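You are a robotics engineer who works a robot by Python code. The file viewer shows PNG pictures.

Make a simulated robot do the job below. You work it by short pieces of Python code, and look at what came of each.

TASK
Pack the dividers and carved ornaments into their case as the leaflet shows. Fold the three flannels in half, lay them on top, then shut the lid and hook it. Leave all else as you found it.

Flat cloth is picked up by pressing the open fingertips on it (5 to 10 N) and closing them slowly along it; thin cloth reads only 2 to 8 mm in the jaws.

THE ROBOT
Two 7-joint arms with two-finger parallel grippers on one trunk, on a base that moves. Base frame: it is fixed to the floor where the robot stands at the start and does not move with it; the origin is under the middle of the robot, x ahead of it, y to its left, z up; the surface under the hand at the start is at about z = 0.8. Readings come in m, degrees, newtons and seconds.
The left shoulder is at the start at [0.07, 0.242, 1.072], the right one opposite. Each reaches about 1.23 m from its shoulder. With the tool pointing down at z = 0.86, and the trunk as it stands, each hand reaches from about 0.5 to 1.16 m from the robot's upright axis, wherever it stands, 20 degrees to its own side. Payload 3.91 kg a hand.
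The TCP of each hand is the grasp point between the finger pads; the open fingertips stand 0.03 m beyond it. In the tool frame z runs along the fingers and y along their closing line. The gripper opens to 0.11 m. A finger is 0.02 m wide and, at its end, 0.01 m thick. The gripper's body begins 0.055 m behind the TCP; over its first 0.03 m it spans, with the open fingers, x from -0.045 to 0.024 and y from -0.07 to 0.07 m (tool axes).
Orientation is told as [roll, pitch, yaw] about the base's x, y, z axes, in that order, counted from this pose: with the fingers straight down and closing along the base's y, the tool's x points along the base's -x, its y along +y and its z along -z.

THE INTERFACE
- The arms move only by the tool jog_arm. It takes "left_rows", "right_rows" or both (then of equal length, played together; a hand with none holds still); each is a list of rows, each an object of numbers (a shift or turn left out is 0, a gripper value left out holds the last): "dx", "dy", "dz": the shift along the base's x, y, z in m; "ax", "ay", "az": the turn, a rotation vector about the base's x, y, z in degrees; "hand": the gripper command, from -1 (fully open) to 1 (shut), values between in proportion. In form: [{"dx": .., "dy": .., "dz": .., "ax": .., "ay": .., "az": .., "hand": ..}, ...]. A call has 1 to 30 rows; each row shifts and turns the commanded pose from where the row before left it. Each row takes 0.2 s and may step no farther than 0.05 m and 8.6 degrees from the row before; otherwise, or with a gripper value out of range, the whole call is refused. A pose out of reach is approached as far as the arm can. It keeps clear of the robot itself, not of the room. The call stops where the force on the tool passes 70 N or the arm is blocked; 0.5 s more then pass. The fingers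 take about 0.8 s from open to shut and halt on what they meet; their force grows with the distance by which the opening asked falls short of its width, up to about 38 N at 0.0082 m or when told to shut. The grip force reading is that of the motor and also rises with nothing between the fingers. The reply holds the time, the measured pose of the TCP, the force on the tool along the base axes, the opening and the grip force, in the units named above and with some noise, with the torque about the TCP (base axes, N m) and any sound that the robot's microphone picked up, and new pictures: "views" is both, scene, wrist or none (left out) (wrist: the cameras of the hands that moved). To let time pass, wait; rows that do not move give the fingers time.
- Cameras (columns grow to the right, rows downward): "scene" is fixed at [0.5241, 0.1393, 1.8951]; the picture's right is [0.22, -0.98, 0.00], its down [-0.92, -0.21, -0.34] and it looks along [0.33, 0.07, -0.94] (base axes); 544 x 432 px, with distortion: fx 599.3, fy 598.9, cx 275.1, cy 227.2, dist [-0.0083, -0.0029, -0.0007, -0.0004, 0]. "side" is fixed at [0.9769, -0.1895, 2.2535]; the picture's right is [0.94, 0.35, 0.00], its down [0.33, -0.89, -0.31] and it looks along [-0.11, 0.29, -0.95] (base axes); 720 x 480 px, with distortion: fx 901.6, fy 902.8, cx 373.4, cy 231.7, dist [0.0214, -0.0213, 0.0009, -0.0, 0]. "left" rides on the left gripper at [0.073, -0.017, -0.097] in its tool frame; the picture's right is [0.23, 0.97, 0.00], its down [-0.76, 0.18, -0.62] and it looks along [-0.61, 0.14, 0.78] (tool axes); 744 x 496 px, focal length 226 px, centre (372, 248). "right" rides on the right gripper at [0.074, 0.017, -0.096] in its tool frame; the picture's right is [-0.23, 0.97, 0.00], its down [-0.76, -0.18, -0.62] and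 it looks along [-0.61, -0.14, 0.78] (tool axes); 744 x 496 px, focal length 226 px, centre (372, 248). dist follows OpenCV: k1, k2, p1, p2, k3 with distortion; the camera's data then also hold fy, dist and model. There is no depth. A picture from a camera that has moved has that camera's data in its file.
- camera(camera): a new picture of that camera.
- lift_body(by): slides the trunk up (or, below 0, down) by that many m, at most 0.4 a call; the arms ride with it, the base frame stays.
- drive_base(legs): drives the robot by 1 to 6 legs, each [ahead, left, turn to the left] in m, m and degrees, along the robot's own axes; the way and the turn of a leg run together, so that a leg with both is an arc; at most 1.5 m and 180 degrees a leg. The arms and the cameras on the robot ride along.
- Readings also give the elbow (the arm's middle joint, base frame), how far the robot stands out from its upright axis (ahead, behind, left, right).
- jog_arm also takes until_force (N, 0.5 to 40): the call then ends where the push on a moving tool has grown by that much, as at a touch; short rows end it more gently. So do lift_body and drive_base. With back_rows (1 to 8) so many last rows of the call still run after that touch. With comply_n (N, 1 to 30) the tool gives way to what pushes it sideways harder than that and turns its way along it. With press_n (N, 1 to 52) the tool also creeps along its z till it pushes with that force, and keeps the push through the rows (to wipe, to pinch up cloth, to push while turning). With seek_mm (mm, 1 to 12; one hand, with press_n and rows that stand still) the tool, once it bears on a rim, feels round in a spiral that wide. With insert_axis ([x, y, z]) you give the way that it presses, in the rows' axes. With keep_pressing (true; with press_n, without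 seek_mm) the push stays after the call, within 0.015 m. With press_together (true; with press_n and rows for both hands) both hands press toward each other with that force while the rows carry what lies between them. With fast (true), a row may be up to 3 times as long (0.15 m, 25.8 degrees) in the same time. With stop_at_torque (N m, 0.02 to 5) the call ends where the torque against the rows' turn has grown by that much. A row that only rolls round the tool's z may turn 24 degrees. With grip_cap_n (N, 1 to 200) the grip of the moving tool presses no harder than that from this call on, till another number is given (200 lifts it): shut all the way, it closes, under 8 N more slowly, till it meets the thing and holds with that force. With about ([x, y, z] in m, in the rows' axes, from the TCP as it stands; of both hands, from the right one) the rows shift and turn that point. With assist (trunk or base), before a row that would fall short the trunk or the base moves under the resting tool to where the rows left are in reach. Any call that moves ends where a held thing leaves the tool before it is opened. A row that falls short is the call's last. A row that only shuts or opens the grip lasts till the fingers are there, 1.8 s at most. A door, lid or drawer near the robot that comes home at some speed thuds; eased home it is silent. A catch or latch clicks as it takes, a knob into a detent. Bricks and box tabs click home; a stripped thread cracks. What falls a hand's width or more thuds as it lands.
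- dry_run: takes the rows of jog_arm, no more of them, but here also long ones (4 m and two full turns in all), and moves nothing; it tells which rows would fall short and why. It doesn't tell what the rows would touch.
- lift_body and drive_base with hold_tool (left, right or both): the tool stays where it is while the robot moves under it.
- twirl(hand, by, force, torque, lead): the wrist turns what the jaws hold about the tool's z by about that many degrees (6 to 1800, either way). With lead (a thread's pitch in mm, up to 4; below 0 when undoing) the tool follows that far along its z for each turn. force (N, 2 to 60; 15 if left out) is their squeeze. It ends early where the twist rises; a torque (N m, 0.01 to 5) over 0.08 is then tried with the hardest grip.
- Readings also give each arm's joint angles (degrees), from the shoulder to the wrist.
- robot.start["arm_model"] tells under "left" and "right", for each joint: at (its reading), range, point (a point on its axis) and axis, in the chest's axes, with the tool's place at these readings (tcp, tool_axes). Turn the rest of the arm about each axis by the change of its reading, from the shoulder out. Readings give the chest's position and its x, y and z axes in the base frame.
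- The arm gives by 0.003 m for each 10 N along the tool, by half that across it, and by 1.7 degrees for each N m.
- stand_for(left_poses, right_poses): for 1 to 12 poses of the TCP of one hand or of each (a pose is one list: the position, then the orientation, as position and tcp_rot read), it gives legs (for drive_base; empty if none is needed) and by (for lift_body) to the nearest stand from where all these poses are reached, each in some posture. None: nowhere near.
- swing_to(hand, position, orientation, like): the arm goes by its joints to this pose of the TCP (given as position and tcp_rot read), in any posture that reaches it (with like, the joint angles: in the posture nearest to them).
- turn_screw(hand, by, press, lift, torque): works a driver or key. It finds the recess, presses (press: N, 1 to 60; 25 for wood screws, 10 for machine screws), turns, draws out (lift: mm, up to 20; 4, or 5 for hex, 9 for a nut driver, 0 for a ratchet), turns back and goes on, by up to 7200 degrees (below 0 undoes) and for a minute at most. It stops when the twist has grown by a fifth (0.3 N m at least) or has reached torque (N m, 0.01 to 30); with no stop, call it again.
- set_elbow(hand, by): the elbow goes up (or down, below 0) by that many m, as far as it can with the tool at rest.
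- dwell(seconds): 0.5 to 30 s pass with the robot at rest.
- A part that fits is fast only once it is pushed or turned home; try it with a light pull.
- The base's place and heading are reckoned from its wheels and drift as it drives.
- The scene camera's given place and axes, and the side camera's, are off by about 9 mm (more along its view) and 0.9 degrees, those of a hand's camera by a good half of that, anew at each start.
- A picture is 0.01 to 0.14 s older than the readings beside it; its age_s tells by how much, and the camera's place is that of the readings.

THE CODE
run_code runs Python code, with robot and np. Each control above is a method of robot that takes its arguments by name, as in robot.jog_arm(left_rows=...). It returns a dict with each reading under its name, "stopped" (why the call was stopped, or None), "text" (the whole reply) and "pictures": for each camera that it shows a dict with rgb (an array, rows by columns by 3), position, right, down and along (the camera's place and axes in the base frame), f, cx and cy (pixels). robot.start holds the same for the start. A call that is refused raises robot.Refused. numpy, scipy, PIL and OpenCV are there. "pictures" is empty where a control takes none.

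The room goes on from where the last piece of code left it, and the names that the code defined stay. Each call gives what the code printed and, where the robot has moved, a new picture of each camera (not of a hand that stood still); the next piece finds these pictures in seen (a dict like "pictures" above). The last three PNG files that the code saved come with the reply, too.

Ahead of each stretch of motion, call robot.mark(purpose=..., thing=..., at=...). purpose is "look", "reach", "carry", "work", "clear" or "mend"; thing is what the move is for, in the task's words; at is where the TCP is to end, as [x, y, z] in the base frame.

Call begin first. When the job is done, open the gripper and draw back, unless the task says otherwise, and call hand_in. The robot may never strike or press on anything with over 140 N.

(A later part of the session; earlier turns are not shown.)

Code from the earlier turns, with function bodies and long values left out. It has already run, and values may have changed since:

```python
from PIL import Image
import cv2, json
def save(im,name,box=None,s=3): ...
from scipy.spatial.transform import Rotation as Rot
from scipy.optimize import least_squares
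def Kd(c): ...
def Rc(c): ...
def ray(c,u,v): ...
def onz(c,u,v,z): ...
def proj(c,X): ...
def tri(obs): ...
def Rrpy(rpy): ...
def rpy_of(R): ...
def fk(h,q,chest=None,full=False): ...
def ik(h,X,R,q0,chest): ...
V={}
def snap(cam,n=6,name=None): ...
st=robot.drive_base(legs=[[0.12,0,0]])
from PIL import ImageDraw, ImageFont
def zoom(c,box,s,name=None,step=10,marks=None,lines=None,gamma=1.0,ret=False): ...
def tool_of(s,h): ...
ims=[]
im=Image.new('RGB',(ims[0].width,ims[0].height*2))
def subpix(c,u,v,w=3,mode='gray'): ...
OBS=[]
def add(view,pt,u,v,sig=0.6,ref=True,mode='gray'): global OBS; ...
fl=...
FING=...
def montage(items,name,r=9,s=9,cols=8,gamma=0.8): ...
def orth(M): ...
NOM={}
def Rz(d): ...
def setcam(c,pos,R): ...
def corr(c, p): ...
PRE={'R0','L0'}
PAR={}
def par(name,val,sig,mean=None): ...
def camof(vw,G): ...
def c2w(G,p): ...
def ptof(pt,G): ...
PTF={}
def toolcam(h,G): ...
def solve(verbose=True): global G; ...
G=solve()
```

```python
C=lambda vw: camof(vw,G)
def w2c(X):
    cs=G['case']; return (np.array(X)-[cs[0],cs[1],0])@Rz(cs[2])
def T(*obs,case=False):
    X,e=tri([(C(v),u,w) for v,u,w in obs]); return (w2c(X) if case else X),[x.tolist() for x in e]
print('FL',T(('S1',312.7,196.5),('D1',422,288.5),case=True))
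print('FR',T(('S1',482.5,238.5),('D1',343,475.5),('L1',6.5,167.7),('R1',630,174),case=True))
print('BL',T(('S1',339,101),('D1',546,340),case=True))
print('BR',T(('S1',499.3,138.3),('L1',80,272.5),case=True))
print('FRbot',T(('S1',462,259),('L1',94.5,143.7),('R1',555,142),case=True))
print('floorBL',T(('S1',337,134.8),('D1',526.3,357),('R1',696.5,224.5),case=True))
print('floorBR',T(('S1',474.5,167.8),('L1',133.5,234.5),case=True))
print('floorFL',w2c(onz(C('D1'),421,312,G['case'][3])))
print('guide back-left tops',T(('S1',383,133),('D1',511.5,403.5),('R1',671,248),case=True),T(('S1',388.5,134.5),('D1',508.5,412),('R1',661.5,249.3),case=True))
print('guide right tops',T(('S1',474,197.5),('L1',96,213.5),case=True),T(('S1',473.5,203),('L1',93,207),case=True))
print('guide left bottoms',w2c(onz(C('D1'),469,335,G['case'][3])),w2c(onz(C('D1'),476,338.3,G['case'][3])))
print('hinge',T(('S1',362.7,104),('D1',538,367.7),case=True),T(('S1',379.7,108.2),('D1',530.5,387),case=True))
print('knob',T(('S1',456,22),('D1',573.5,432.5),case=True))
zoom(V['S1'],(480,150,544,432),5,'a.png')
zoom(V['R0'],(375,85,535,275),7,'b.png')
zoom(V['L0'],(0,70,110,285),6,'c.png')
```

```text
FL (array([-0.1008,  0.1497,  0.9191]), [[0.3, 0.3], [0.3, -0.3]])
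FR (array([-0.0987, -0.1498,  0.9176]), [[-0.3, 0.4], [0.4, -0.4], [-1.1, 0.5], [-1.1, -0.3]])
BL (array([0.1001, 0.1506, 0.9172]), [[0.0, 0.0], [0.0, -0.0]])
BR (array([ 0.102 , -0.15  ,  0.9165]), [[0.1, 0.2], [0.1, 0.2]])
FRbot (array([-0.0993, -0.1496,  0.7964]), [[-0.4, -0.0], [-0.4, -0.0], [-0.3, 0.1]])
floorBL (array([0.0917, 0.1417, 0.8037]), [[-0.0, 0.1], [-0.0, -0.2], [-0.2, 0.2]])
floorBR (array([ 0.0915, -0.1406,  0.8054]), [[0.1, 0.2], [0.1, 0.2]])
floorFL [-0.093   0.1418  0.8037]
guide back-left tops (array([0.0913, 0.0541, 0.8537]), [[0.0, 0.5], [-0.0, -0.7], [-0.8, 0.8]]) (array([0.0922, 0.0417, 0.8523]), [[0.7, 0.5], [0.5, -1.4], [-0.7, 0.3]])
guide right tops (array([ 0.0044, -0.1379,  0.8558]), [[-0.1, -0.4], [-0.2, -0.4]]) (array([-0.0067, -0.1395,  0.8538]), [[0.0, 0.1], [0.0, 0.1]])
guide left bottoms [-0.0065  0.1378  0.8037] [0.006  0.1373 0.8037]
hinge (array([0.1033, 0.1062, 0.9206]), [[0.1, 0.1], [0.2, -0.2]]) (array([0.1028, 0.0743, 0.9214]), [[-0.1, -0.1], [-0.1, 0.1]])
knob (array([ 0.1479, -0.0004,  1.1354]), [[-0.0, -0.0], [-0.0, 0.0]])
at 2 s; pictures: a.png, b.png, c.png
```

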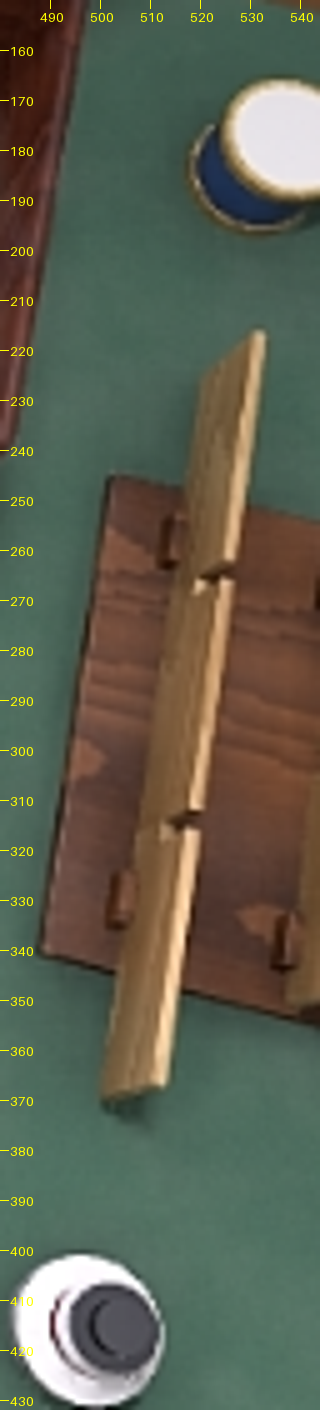

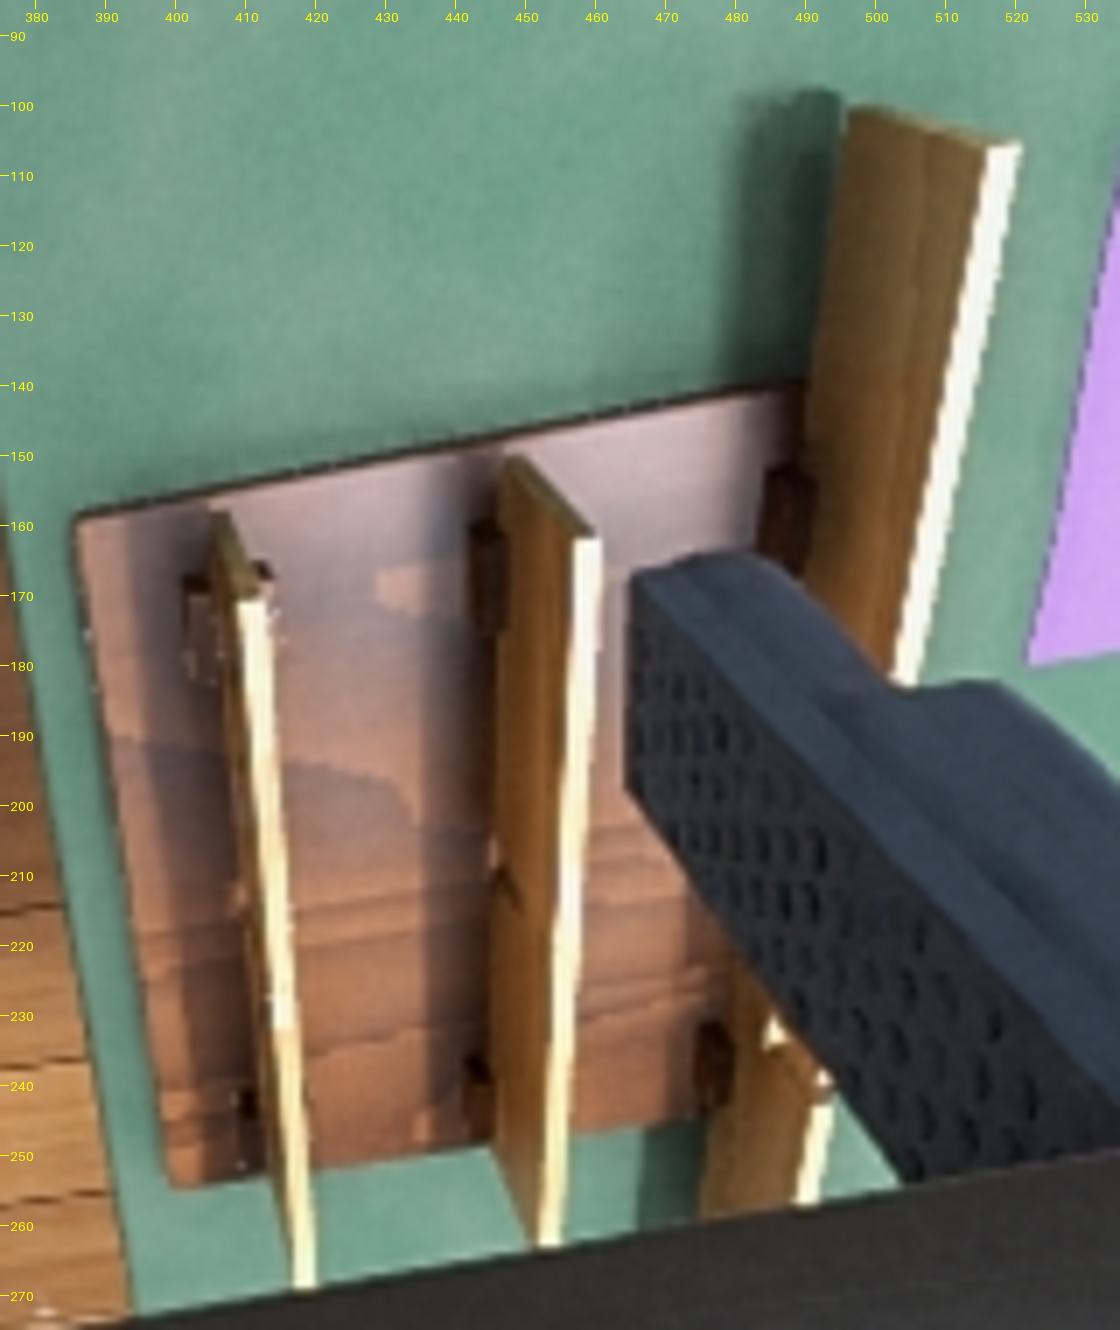

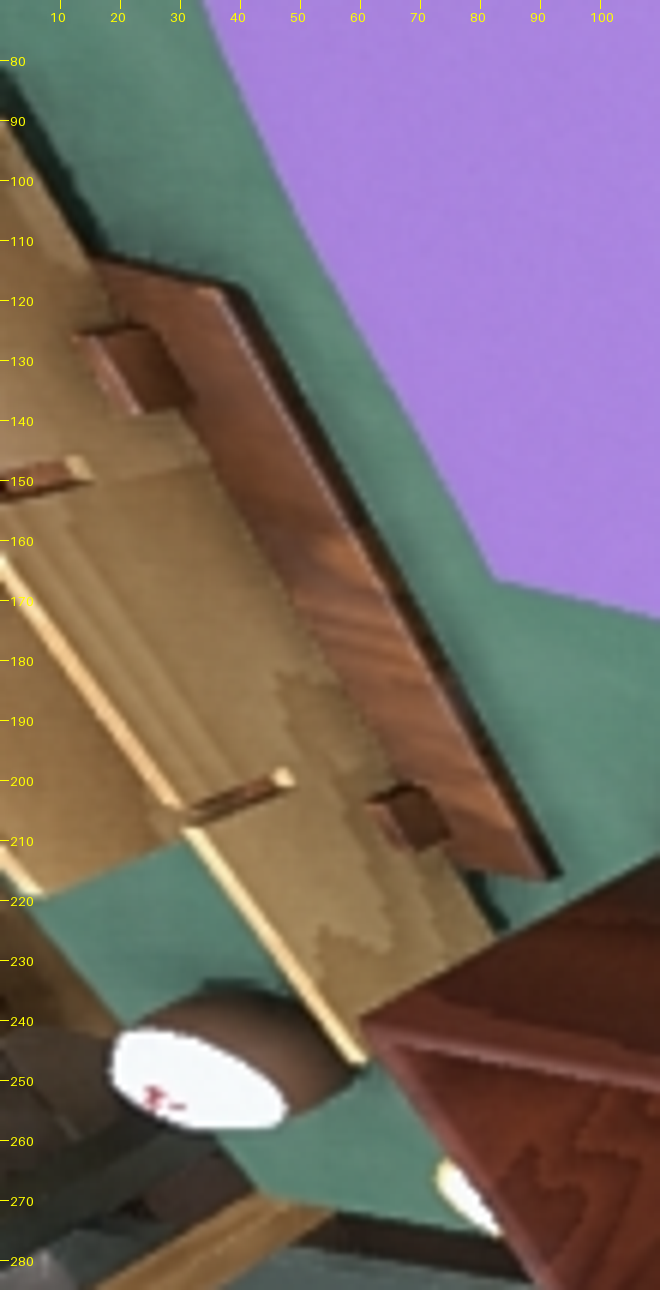

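```python
print('long near top',T(('S1',511.7,367),('R0',518.3,105.7)))
print('long far top',T(('S1',531.5,216.3),('L0',59.3,247),('L1',19.5,193)))
print('long slot1 top',T(('S1',518.7,314),('R1',517,80.5)))
print('long slot2 top',T(('S1',525.3,264.3),('R1',501.8,169.3),('R0',492.8,241),('L0',30.5,206.3)))
print('slot1 bottom',T(('S1',513.3,316.3),('R1',504,79),('L0',13.3,148)))
print('slot2 bottom',T(('S1',519.8,267),('R1',492,162.7),('L0',47.3,199.3),('R0',485.8,232.5)))
print('long near bottom',T(('S1',501.3,370),('R0',498,100.3)))
print('s1 near top',T(('R0',458.7,162),('R1',457.5,36.3)))
print('s2 near top',T(('R0',411,170.7),('R1',395.5,51.5)))
print('s1 far top',T(('R1',452.3,207.7),('L0',6,219)))
for z in (0.86,0.865):
    print(z,onz(C('R1'),452.3,207.7,z),onz(C('R1'),410.2,214.7,z),onz(C('R0'),458.7,162,z),onz(C('R0'),411,170.7,z),onz(C('R1'),395.5,51.5,z))
print('thick',onz(C('R0'),456.7,162.2,0.862)-onz(C('R0'),460.7,161.7,0.862))
print('pud top',T(('R1',422,255.5),('L0',33.3,250)))
print('drum top',onz(C('S1'),536.5,178,0.85),onz(C('S1'),531,184,0.797))
print('leaflet',T(('S0',102,-2),('D1',666,60)),T(('S1',342,51),('D1',573,314)),T(('S1',311,194),('L1',277,214)),T(('S0',111,144),('D1',538,101)))
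zoom(V['D1'],(400,100,510,290),7,'a.png')
zoom(V['S0'],(115,160,295,240),7,'b.png')
zoom(V['L0'],(285,220,445,290),8,'c.png')
```

```text
long near top (array([ 0.7199, -0.2234,  0.8554]), [[0.1, -0.3], [0.0, -0.5]])
long far top (array([ 1.0028, -0.2364,  0.8547]), [[0.1, -0.2], [0.7, 0.2], [-0.9, -0.5]])
long slot1 top (array([ 0.8145, -0.2274,  0.8557]), [[0.0, -0.6], [-0.1, -1.1]])
long slot2 top (array([ 0.9081, -0.2321,  0.8547]), [[0.0, -0.5], [-0.7, -0.8], [0.5, 0.1], [-0.2, 0.1]])
slot1 bottom (array([ 0.8148, -0.228 ,  0.828 ]), [[-0.1, 0.0], [-0.1, -0.2], [0.1, 0.2]])
slot2 bottom (array([ 0.9094, -0.2328,  0.8276]), [[0.2, 0.2], [-0.3, -0.1], [0.3, 0.6], [0.3, -0.4]])
long near bottom (array([ 0.7201, -0.2234,  0.8049]), [[0.0, -0.2], [0.0, -0.3]])
s1 near top (array([ 0.7669, -0.2868,  0.8561]), [[-0.2, 0.0], [0.3, -0.1]])
s2 near top (array([ 0.7641, -0.3457,  0.8558]), [[0.2, -0.0], [-0.3, 0.1]])
s1 far top (array([ 0.9505, -0.2943,  0.8543]), [[-0.3, -0.7], [0.1, 0.6]])
0.86 [ 0.9482 -0.2955  0.86  ] [ 0.9457 -0.3551  0.86  ] [ 0.7654 -0.2877  0.86  ] [ 0.7625 -0.3463  0.86  ] [ 0.7642 -0.3458  0.86  ]
0.865 [ 0.9451 -0.2968  0.865 ] [ 0.9426 -0.3553  0.865 ] [ 0.7634 -0.2892  0.865 ] [ 0.7605 -0.3467  0.865 ] [ 0.7643 -0.3463  0.865 ]
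thick [-0.0005 -0.0048  0.    ]
pud top (array([ 1.0593, -0.3429,  0.8252]), [[-0.0, -0.0], [-0.0, 0.0]])
drum top [ 1.0849 -0.2416  0.85  ] [ 1.0978 -0.2512  0.797 ]
leaflet (array([1.159 , 0.5871, 1.0562]), [[0.2, 0.1], [0.1, -0.2]]) (array([1.1375, 0.1653, 1.0581]), [[-0.2, -0.2], [-0.2, 0.3]]) (array([0.9822, 0.173 , 0.8016]), [[0.1, 0.3], [0.1, 0.3]]) (array([1.005 , 0.5922, 0.8028]), [[0.1, 0.1], [0.1, -0.1]])
at 2 s; pictures: a.png, b.png, c.png
```

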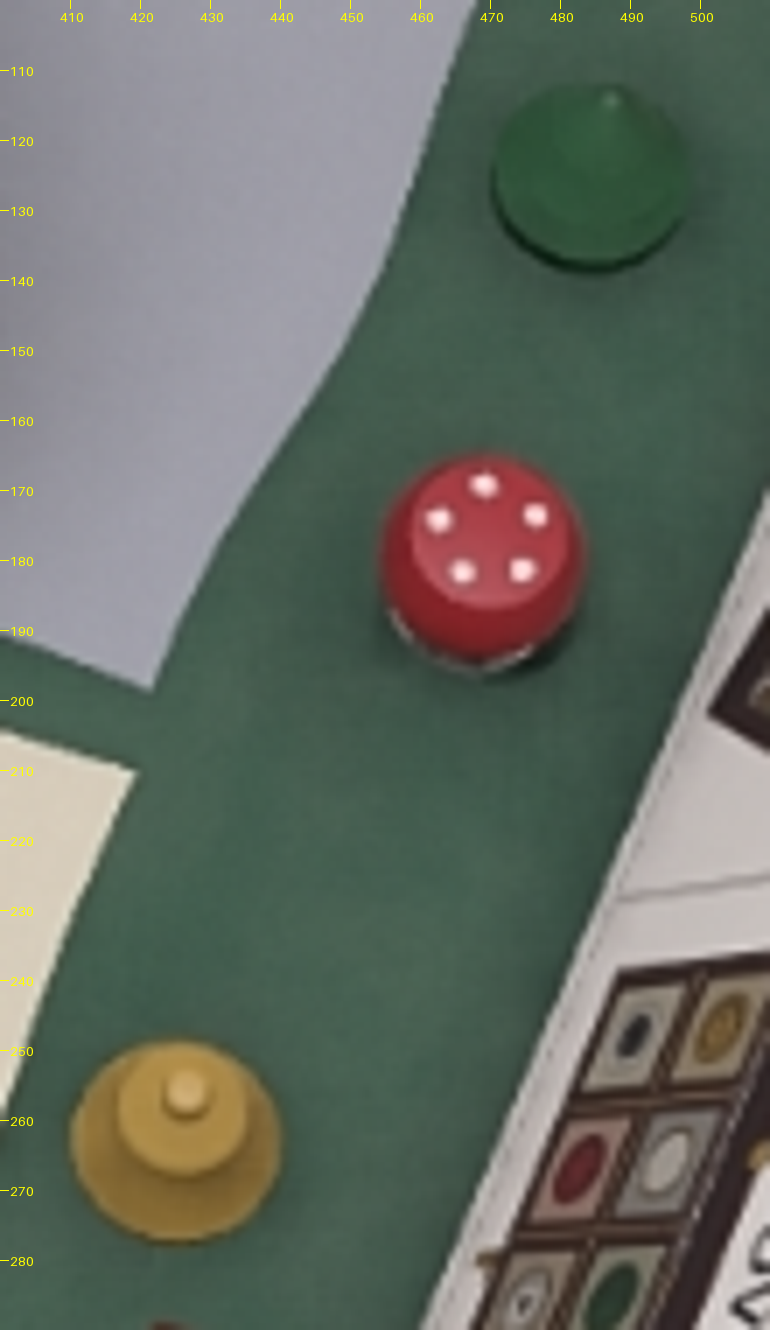

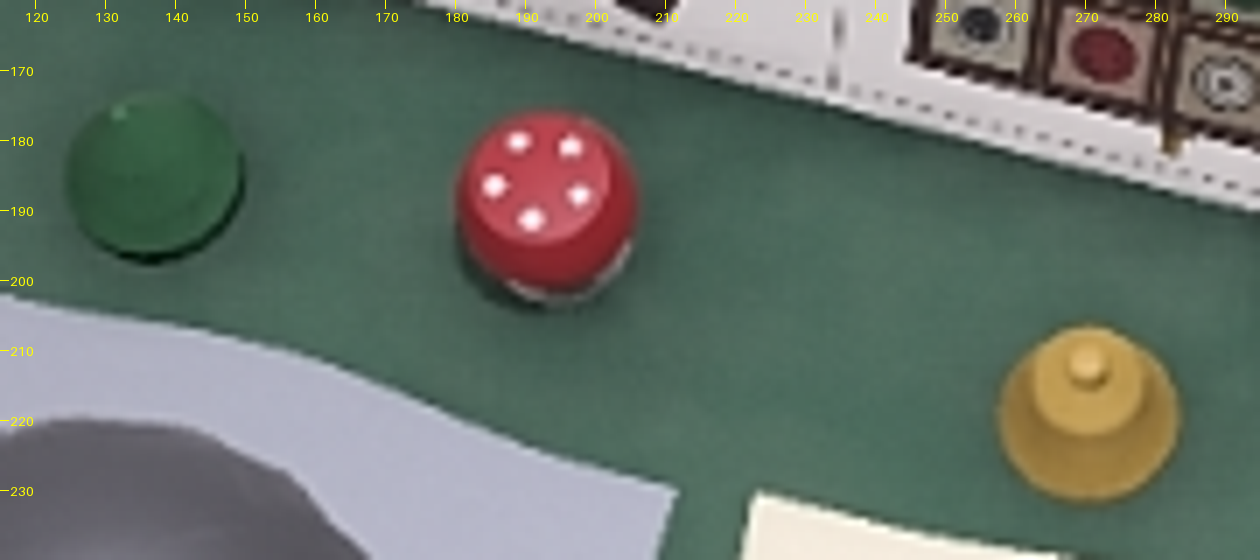

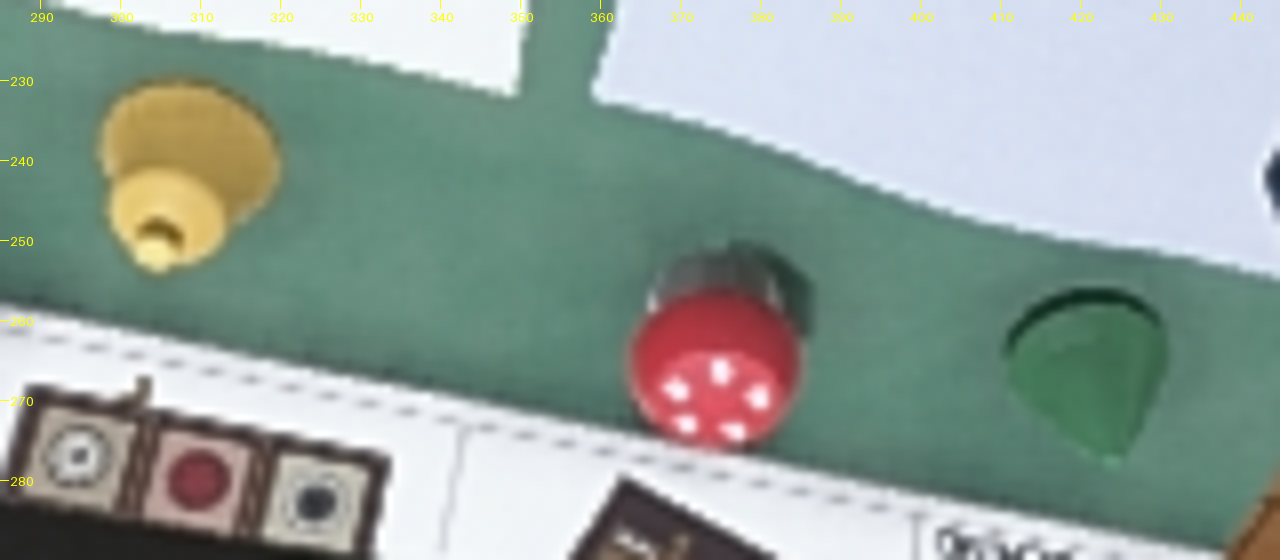

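```python
def onplane(c,u,v,ax,val):
    o,r=ray(c,u,v); return o+r*(val-o[ax])/r[ax]
tc=toolcam('right',G)
for nm,(u,v) in dict(houseR=(581,242),houseL=(190,303),houseR2=(660,309),houseL2=(131,376),slideR=(594,238),slideR2=(626,261),step=(501,182),step2=(517,182),tipout=(481,164)).items():
    print(nm,'x=.024',onplane(tc,u,v,0,0.024),'z=-.055',onplane(tc,u,v,2,-0.055),'x=.01',onplane(tc,u,v,0,0.01))
print('fir tip',T(('S0',132,176),('D1',487.3,114),('L0',424,277.5)))
print('fir skirt',T(('S0',137,184.3),('D1',484,124.7),('L0',420.5,266)))
print('bell top',T(('S0',270.3,211.7),('D1',426.3,255.8),('L0',304.5,251.7),('L1',307.3,200.3)))
print('bell shoulder',T(('S0',270.3,214.3),('D1',425.7,258.3),('L0',305.7,247),('L1',309,197.3)))
print('bell base',T(('S0',270.4,219),('D1',425,263),('L0',308.5,239.7),('L1',311.7,190.3)))
print('toad top',T(('S0',192.4,185),('D1',469.5,176),('L0',374.7,270.7),('L1',388,227.5)))
print('toad cap rim',T(('S0',193,188.7),('D1',468.7,179.5),('L0',374.2,265.5),('L1',387.5,222.5)))
zoom(V['D1'],(280,0,420,170),7,'a.png',gamma=0.6)
zoom(V['S1'],(110,105,250,275),7,'b.png',gamma=0.6)
zoom(V['R1'],(0,140,744,496),2,'c.png',step=50,gamma=0.6)
```

```text
houseR x=.024 [ 0.024   0.0525 -0.0565] z=-.055 [ 0.0225  0.0539 -0.055 ] x=.01 [ 0.01    0.0657 -0.0427]
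houseL x=.024 [ 0.024  -0.0484 -0.0543] z=-.055 [ 0.0247 -0.0473 -0.055 ] x=.01 [ 0.01   -0.0708 -0.0397]
houseR2 x=.024 [ 0.024   0.0524 -0.0739] z=-.055 [-0.0106  0.0849 -0.055 ] x=.01 [ 0.01    0.0656 -0.0663]
houseL2 x=.024 [ 0.024  -0.0494 -0.074 ] z=-.055 [-0.0109 -0.106  -0.055 ] x=.01 [ 0.01   -0.0721 -0.0664]
slideR x=.024 [ 0.024   0.0554 -0.0559] z=-.055 [ 0.0231  0.0564 -0.055 ] x=.01 [ 0.01    0.0697 -0.0419]
slideR2 x=.024 [ 0.024   0.0557 -0.0635] z=-.055 [ 0.0135  0.0665 -0.055 ] x=.01 [ 0.01    0.0701 -0.0522]
step x=.024 [ 0.024   0.0504 -0.0225] z=-.055 [ 0.0417  0.0347 -0.055 ] x=.01 [0.01   0.0629 0.0033]
step2 x=.024 [ 0.024   0.0544 -0.0248] z=-.055 [ 0.041   0.0376 -0.055 ] x=.01 [0.01   0.0683 0.0002]
tipout x=.024 [ 0.024   0.0505 -0.0046] z=-.055 [ 0.046   0.0308 -0.055 ] x=.01 [0.01   0.063  0.0275]
fir tip (array([0.9296, 0.5153, 0.8444]), [[-0.0, 0.0], [-0.0, 0.2], [0.1, 0.1]])
fir skirt (array([0.9293, 0.5135, 0.8057]), [[0.3, 0.1], [0.1, -0.1], [0.1, 0.0]])
bell top (array([0.9146, 0.2401, 0.8415]), [[-0.0, 0.1], [0.0, -0.2], [-0.1, -0.4], [-0.0, 0.6]])
bell shoulder (array([0.9146, 0.24  , 0.8271]), [[0.2, 0.2], [0.1, -0.1], [0.2, 0.1], [-0.1, 0.0]])
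bell base (array([0.9147, 0.2399, 0.7995]), [[0.3, 0.4], [-0.2, -0.1], [0.1, -0.1], [0.2, 0.8]])
toad top (array([0.937 , 0.3982, 0.841 ]), [[-0.2, 0.0], [0.2, -0.2], [-0.3, -0.1], [-0.0, -0.0]])
toad cap rim (array([0.9368, 0.3983, 0.8236]), [[0.3, -0.1], [-0.2, -0.0], [0.2, -0.1], [0.1, 0.2]])
at 2 s; pictures: a.png, b.png, c.png
```

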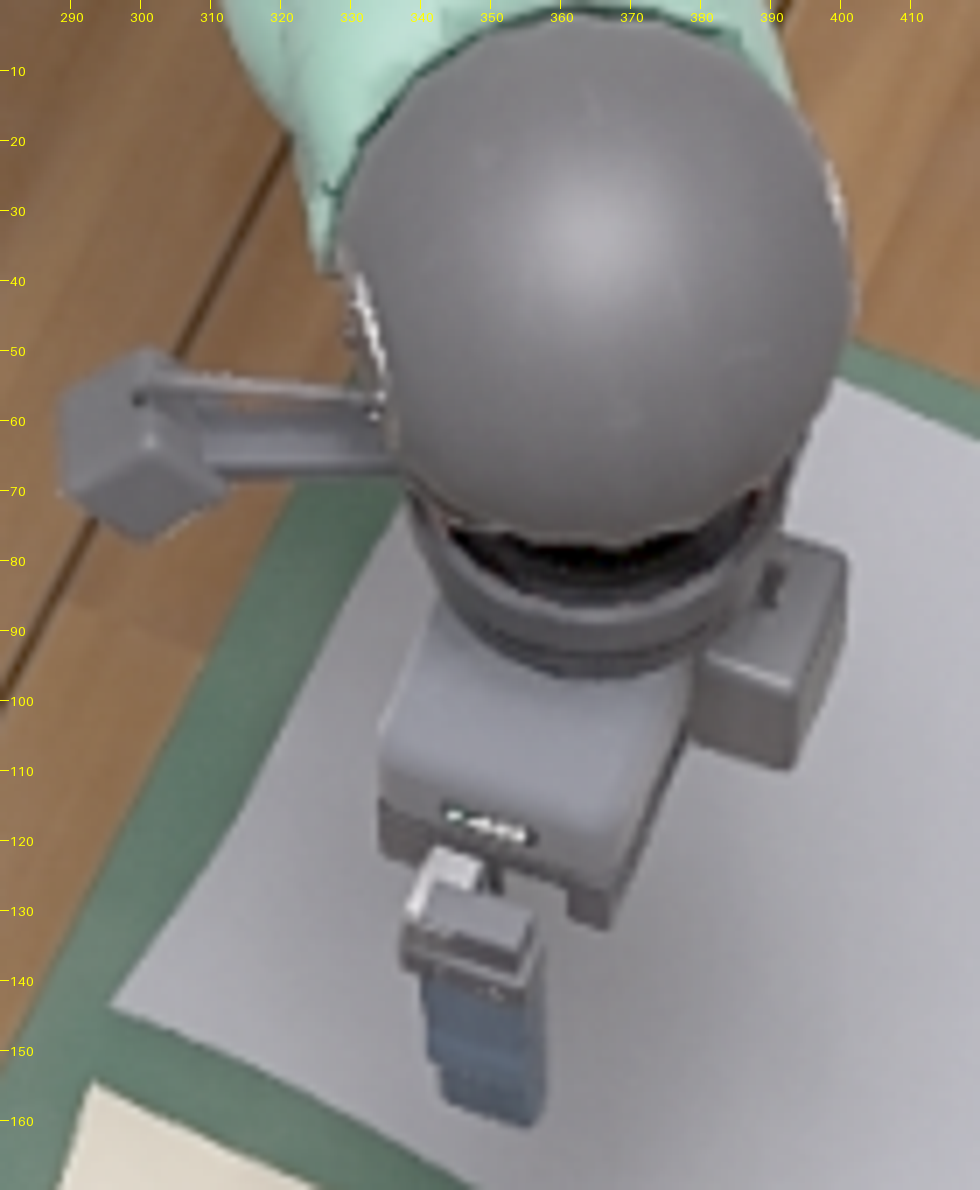

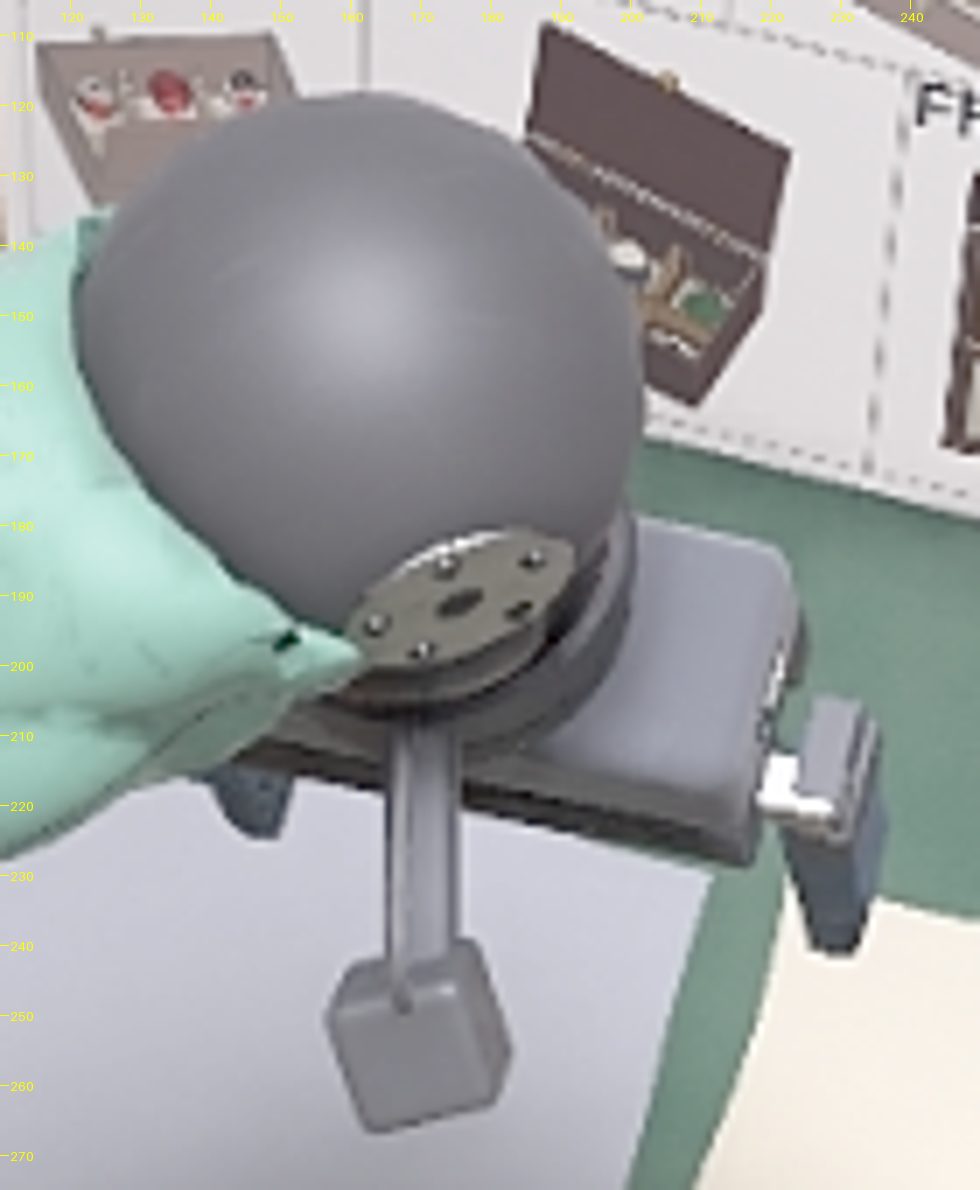

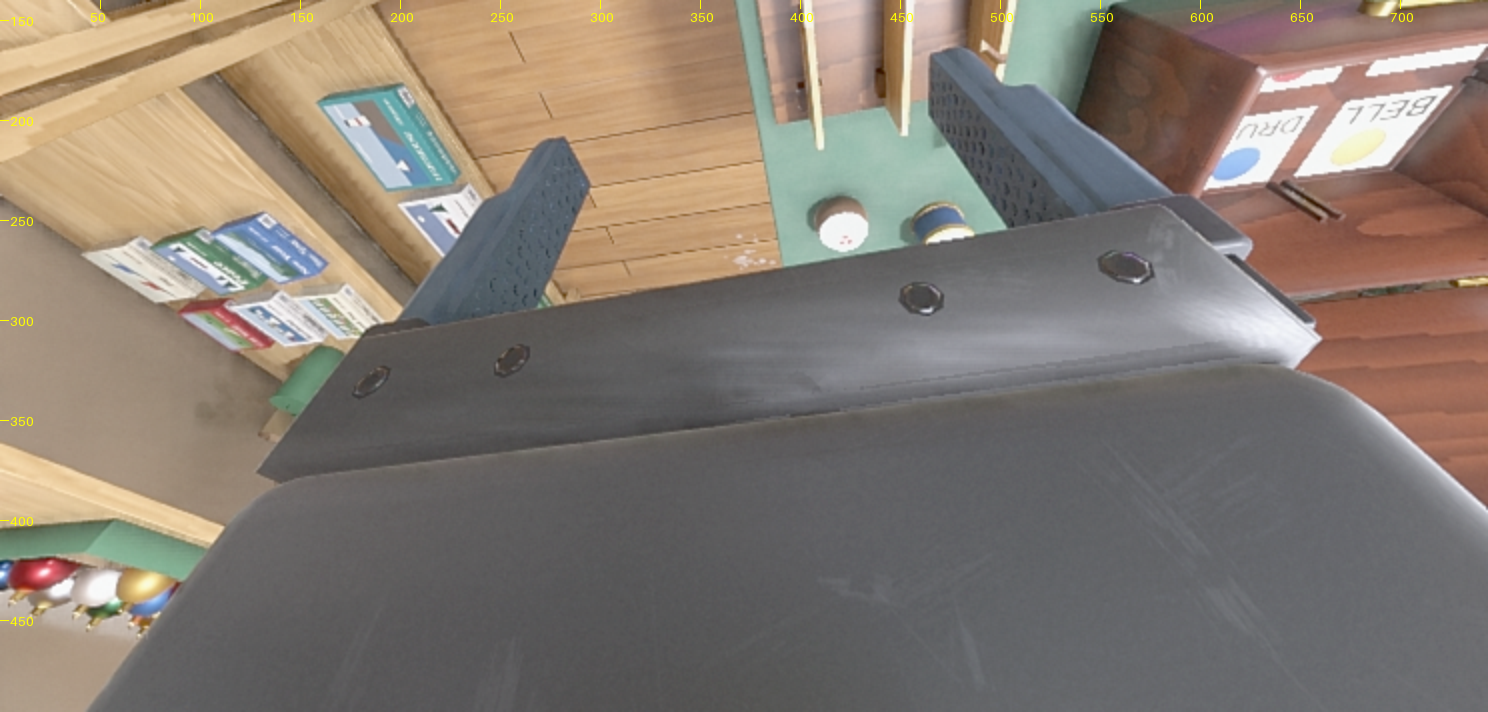

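```python
from scipy.spatial.transform import Slerp
def hg(gap): return float(np.clip(1-2*gap/0.11,-1,1))
GAP={'left':0.11,'right':0.11}
def cur(h): return tool_of(st,h)
def plan(h,wps,step=0.04,astep=7.5,rad=0.04,n=None,start=None,ease=True):
    """wps: list of (pos, R or rpy or None, gap or None) -> list of (pos,R,gap)"""
    p0,R0=start if start is not None else cur(h)
    Ps=[p0];Rs=[R0];Gs=[GAP[h]]
    for w in wps:
        p,R,g=(list(w)+[None,None])[:3]
        Ps.append(np.array(p,float)); 
        Rs.append(Rs[-1] if R is None else (np.array(R) if np.ndim(R)==2 else Rrpy(R))); Gs.append(Gs[-1] if g is None else g)
    Ps=np.array(Ps); m=len(Ps)-1
    sl=Slerp(np.arange(m+1),Rot.from_matrix(np.array(Rs)))
    u=np.linspace(0,m,200*m+1)
    X=np.stack([np.interp(u,np.arange(m+1),Ps[:,k]) for k in range(3)],1)
    for i in range(1,m):   # round the corners
        la=np.linalg.norm(Ps[i]-Ps[i-1]); lb=np.linalg.norm(Ps[i+1]-Ps[i]); r=rad[i-1] if np.ndim(rad) else rad
        if la<1e-6 or lb<1e-6 or r<=0: continue
        a=min(r/la,0.5); b=min(r/lb,0.5); A=Ps[i]+(Ps[i-1]-Ps[i])*a; B=Ps[i]+(Ps[i+1]-Ps[i])*b
        k=(u>=i-a)&(u<=i+b); t=np.where(u[k]<i,(u[k]-i+a)/a/2,0.5+(u[k]-i)/b/2)[:,None]
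        X[k]=(1-t)**2*A+2*t*(1-t)*Ps[i]+t*t*B
    RR=sl(u); dang=np.degrees((RR[1:]*RR[:-1].inv()).magnitude())
    cost=np.r_[0,np.cumsum(np.maximum(np.linalg.norm(np.diff(X,axis=0),axis=1)/step,dang/astep)+1e-7)]
    N=n or int(np.ceil(cost[-1]+(1.2 if ease else 0)))
    N=max(N,1); w=np.ones(N)
    if ease and N>=3: w[0]=0.5; w[-1]=0.35
    s=np.cumsum(w)/w.sum()*cost[-1]; uu=np.clip(np.interp(s,cost,u),0,m); uu[-1]=m
    out=[(np.array([np.interp(x,u,X[:,k]) for k in range(3)]),sl(x).as_matrix(),float(np.interp(x,np.arange(m+1),Gs))) for x in uu]
    return (p0,R0),out
def torows(h,pl,grip=True):
    (p,R),out=pl; rows=[]; g0=GAP[h]; ch=grip and any(abs(g-g0)>1e-6 for _,_,g in out)
    for q,Q,g in out:
        d=q-p; a=np.degrees(Rot.from_matrix(Q@R.T).as_rotvec())
        r=dict(dx=float(d[0]),dy=float(d[1]),dz=float(d[2]),ax=float(a[0]),ay=float(a[1]),az=float(a[2]))
        if ch: r['hand']=hg(g)
        rows.append(r); p,R=q,Q
    return rows
def show(s,hs=('left','right')):
    for h in hs:
        print(h,s[h+'_position'],s[h+'_tcp_rot'],'F',s[h+'_wrist_force'],'T',s[h+'_wrist_torque'],'gap',s[h+'_finger_gap'],'grip',s[h+'_grasp_force'],'q',s[h+'_joint angles'])
    known=('left_','right_','t:','trunk','robot x','stands','chest')
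    ex=[l for l in s['text'].split('\n') if not l.startswith(known)]
    print('  t',s['t'],'stopped',s['stopped'],ex)
def jog(**kw):
    global st
    r=robot.jog_arm(**kw); st={**st,**r}
    for h in('left','right'):
        for row in kw.get(h+'_rows') or []:
            if 'hand' in row: GAP[h]=0.11*(1-row['hand'])/2
    show(st,[h for h in('left','right') if kw.get(h+'_rows')]); return r
def go(left=None,right=None,dry=False,pk=None,**kw):
    pk=pk or {}; W={h:w for h,w in(('left',left),('right',right)) if w}
    pls={h:plan(h,w,**pk) for h,w in W.items()}
    N=max(len(p[1]) for p in pls.values())
    if len(W)==2: pls={h:plan(h,w,**{**pk,'n':N}) for h,w in W.items()}
    rows={h+'_rows':torows(h,p) for h,p in pls.items()}
    if dry:
        print(N,'rows',robot.dry_run(**{k:v[:30] for k,v in rows.items()})['text']); return rows
    for i in range(0,N,30):
        r=jog(**{k:v[i:i+30] for k,v in rows.items()},**kw)
        if r['stopped']: break
    return r
def grip(h,gap,**kw):
    return jog(**{h+'_rows':[dict(hand=hg(gap))]},**kw)
def look(h,name,n=6):
    c=snap(h,n,name); c['tool']=cur(h); return c
robot.mark(purpose='reach',thing='long divider',at=[0.8614,-0.2299,0.86])
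go(right=[([0.8614,-0.2299,0.97],[0,0,-2.6],0.035),([0.8614,-0.2299,0.925],)])
look('right','R2'); snap('scene',6,'S2')
```

```text
right [0.8624, -0.2298, 0.9256] [-0.3, 0.1, -2.5] F [-0.1, 0.2, -0.1] T [-0.03, -0.01, 0.0] gap 0.0346 grip 0.0 q [102.0, 50.2, -99.9, 109.1, -83.4, 86.9, -119.4]
  t 4.4 stopped None ["right joints allow a turn about the tool's z of: [290.0, -50.0]"]
at 4 s; pictures: scene, right, side
```

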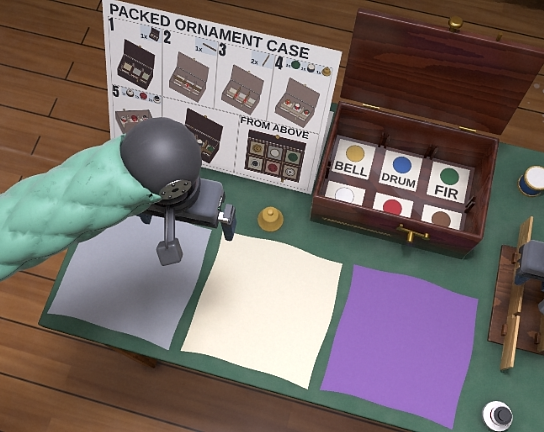

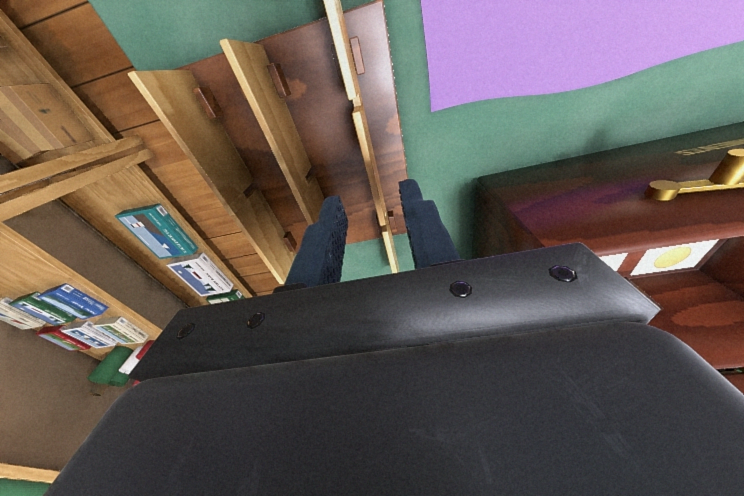

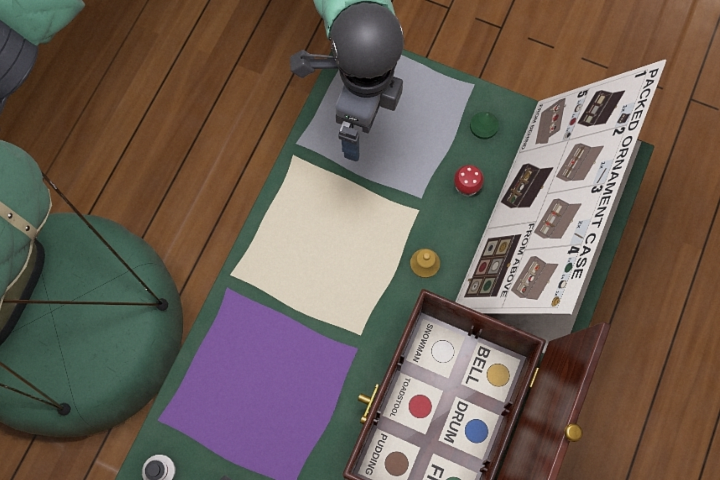

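```python
pr=proj(C('R2'),[[0.8145,-0.2274,0.8557],[0.8148,-0.228,0.828],[0.9081,-0.2321,0.8547],[1.0028,-0.2364,0.8547],[0.7669,-0.2868,0.8561],[0.7641,-0.3457,0.8558],np.r_[G['p_pFR'],G['zt']]])
print(pr)
zoom(V['R2'],(300,0,460,285),5,'a.png',marks=pr,gamma=0.7)
zoom(V['R2'],(110,20,310,300),5,'b.png',marks=pr,gamma=0.7)
zoom(V['R2'],(460,130,744,330),5,'c.png',gamma=0.7)
```

```text
[[354.4839 103.4118]
 [356.1939  99.2246]
 [383.8234 226.2681]
 [400.5324 294.8496]
 [221.1785  38.8753]
 [131.5926  70.7526]
 [431.2371 110.9945]]
at 4 s; pictures: a.png, b.png, c.png
```

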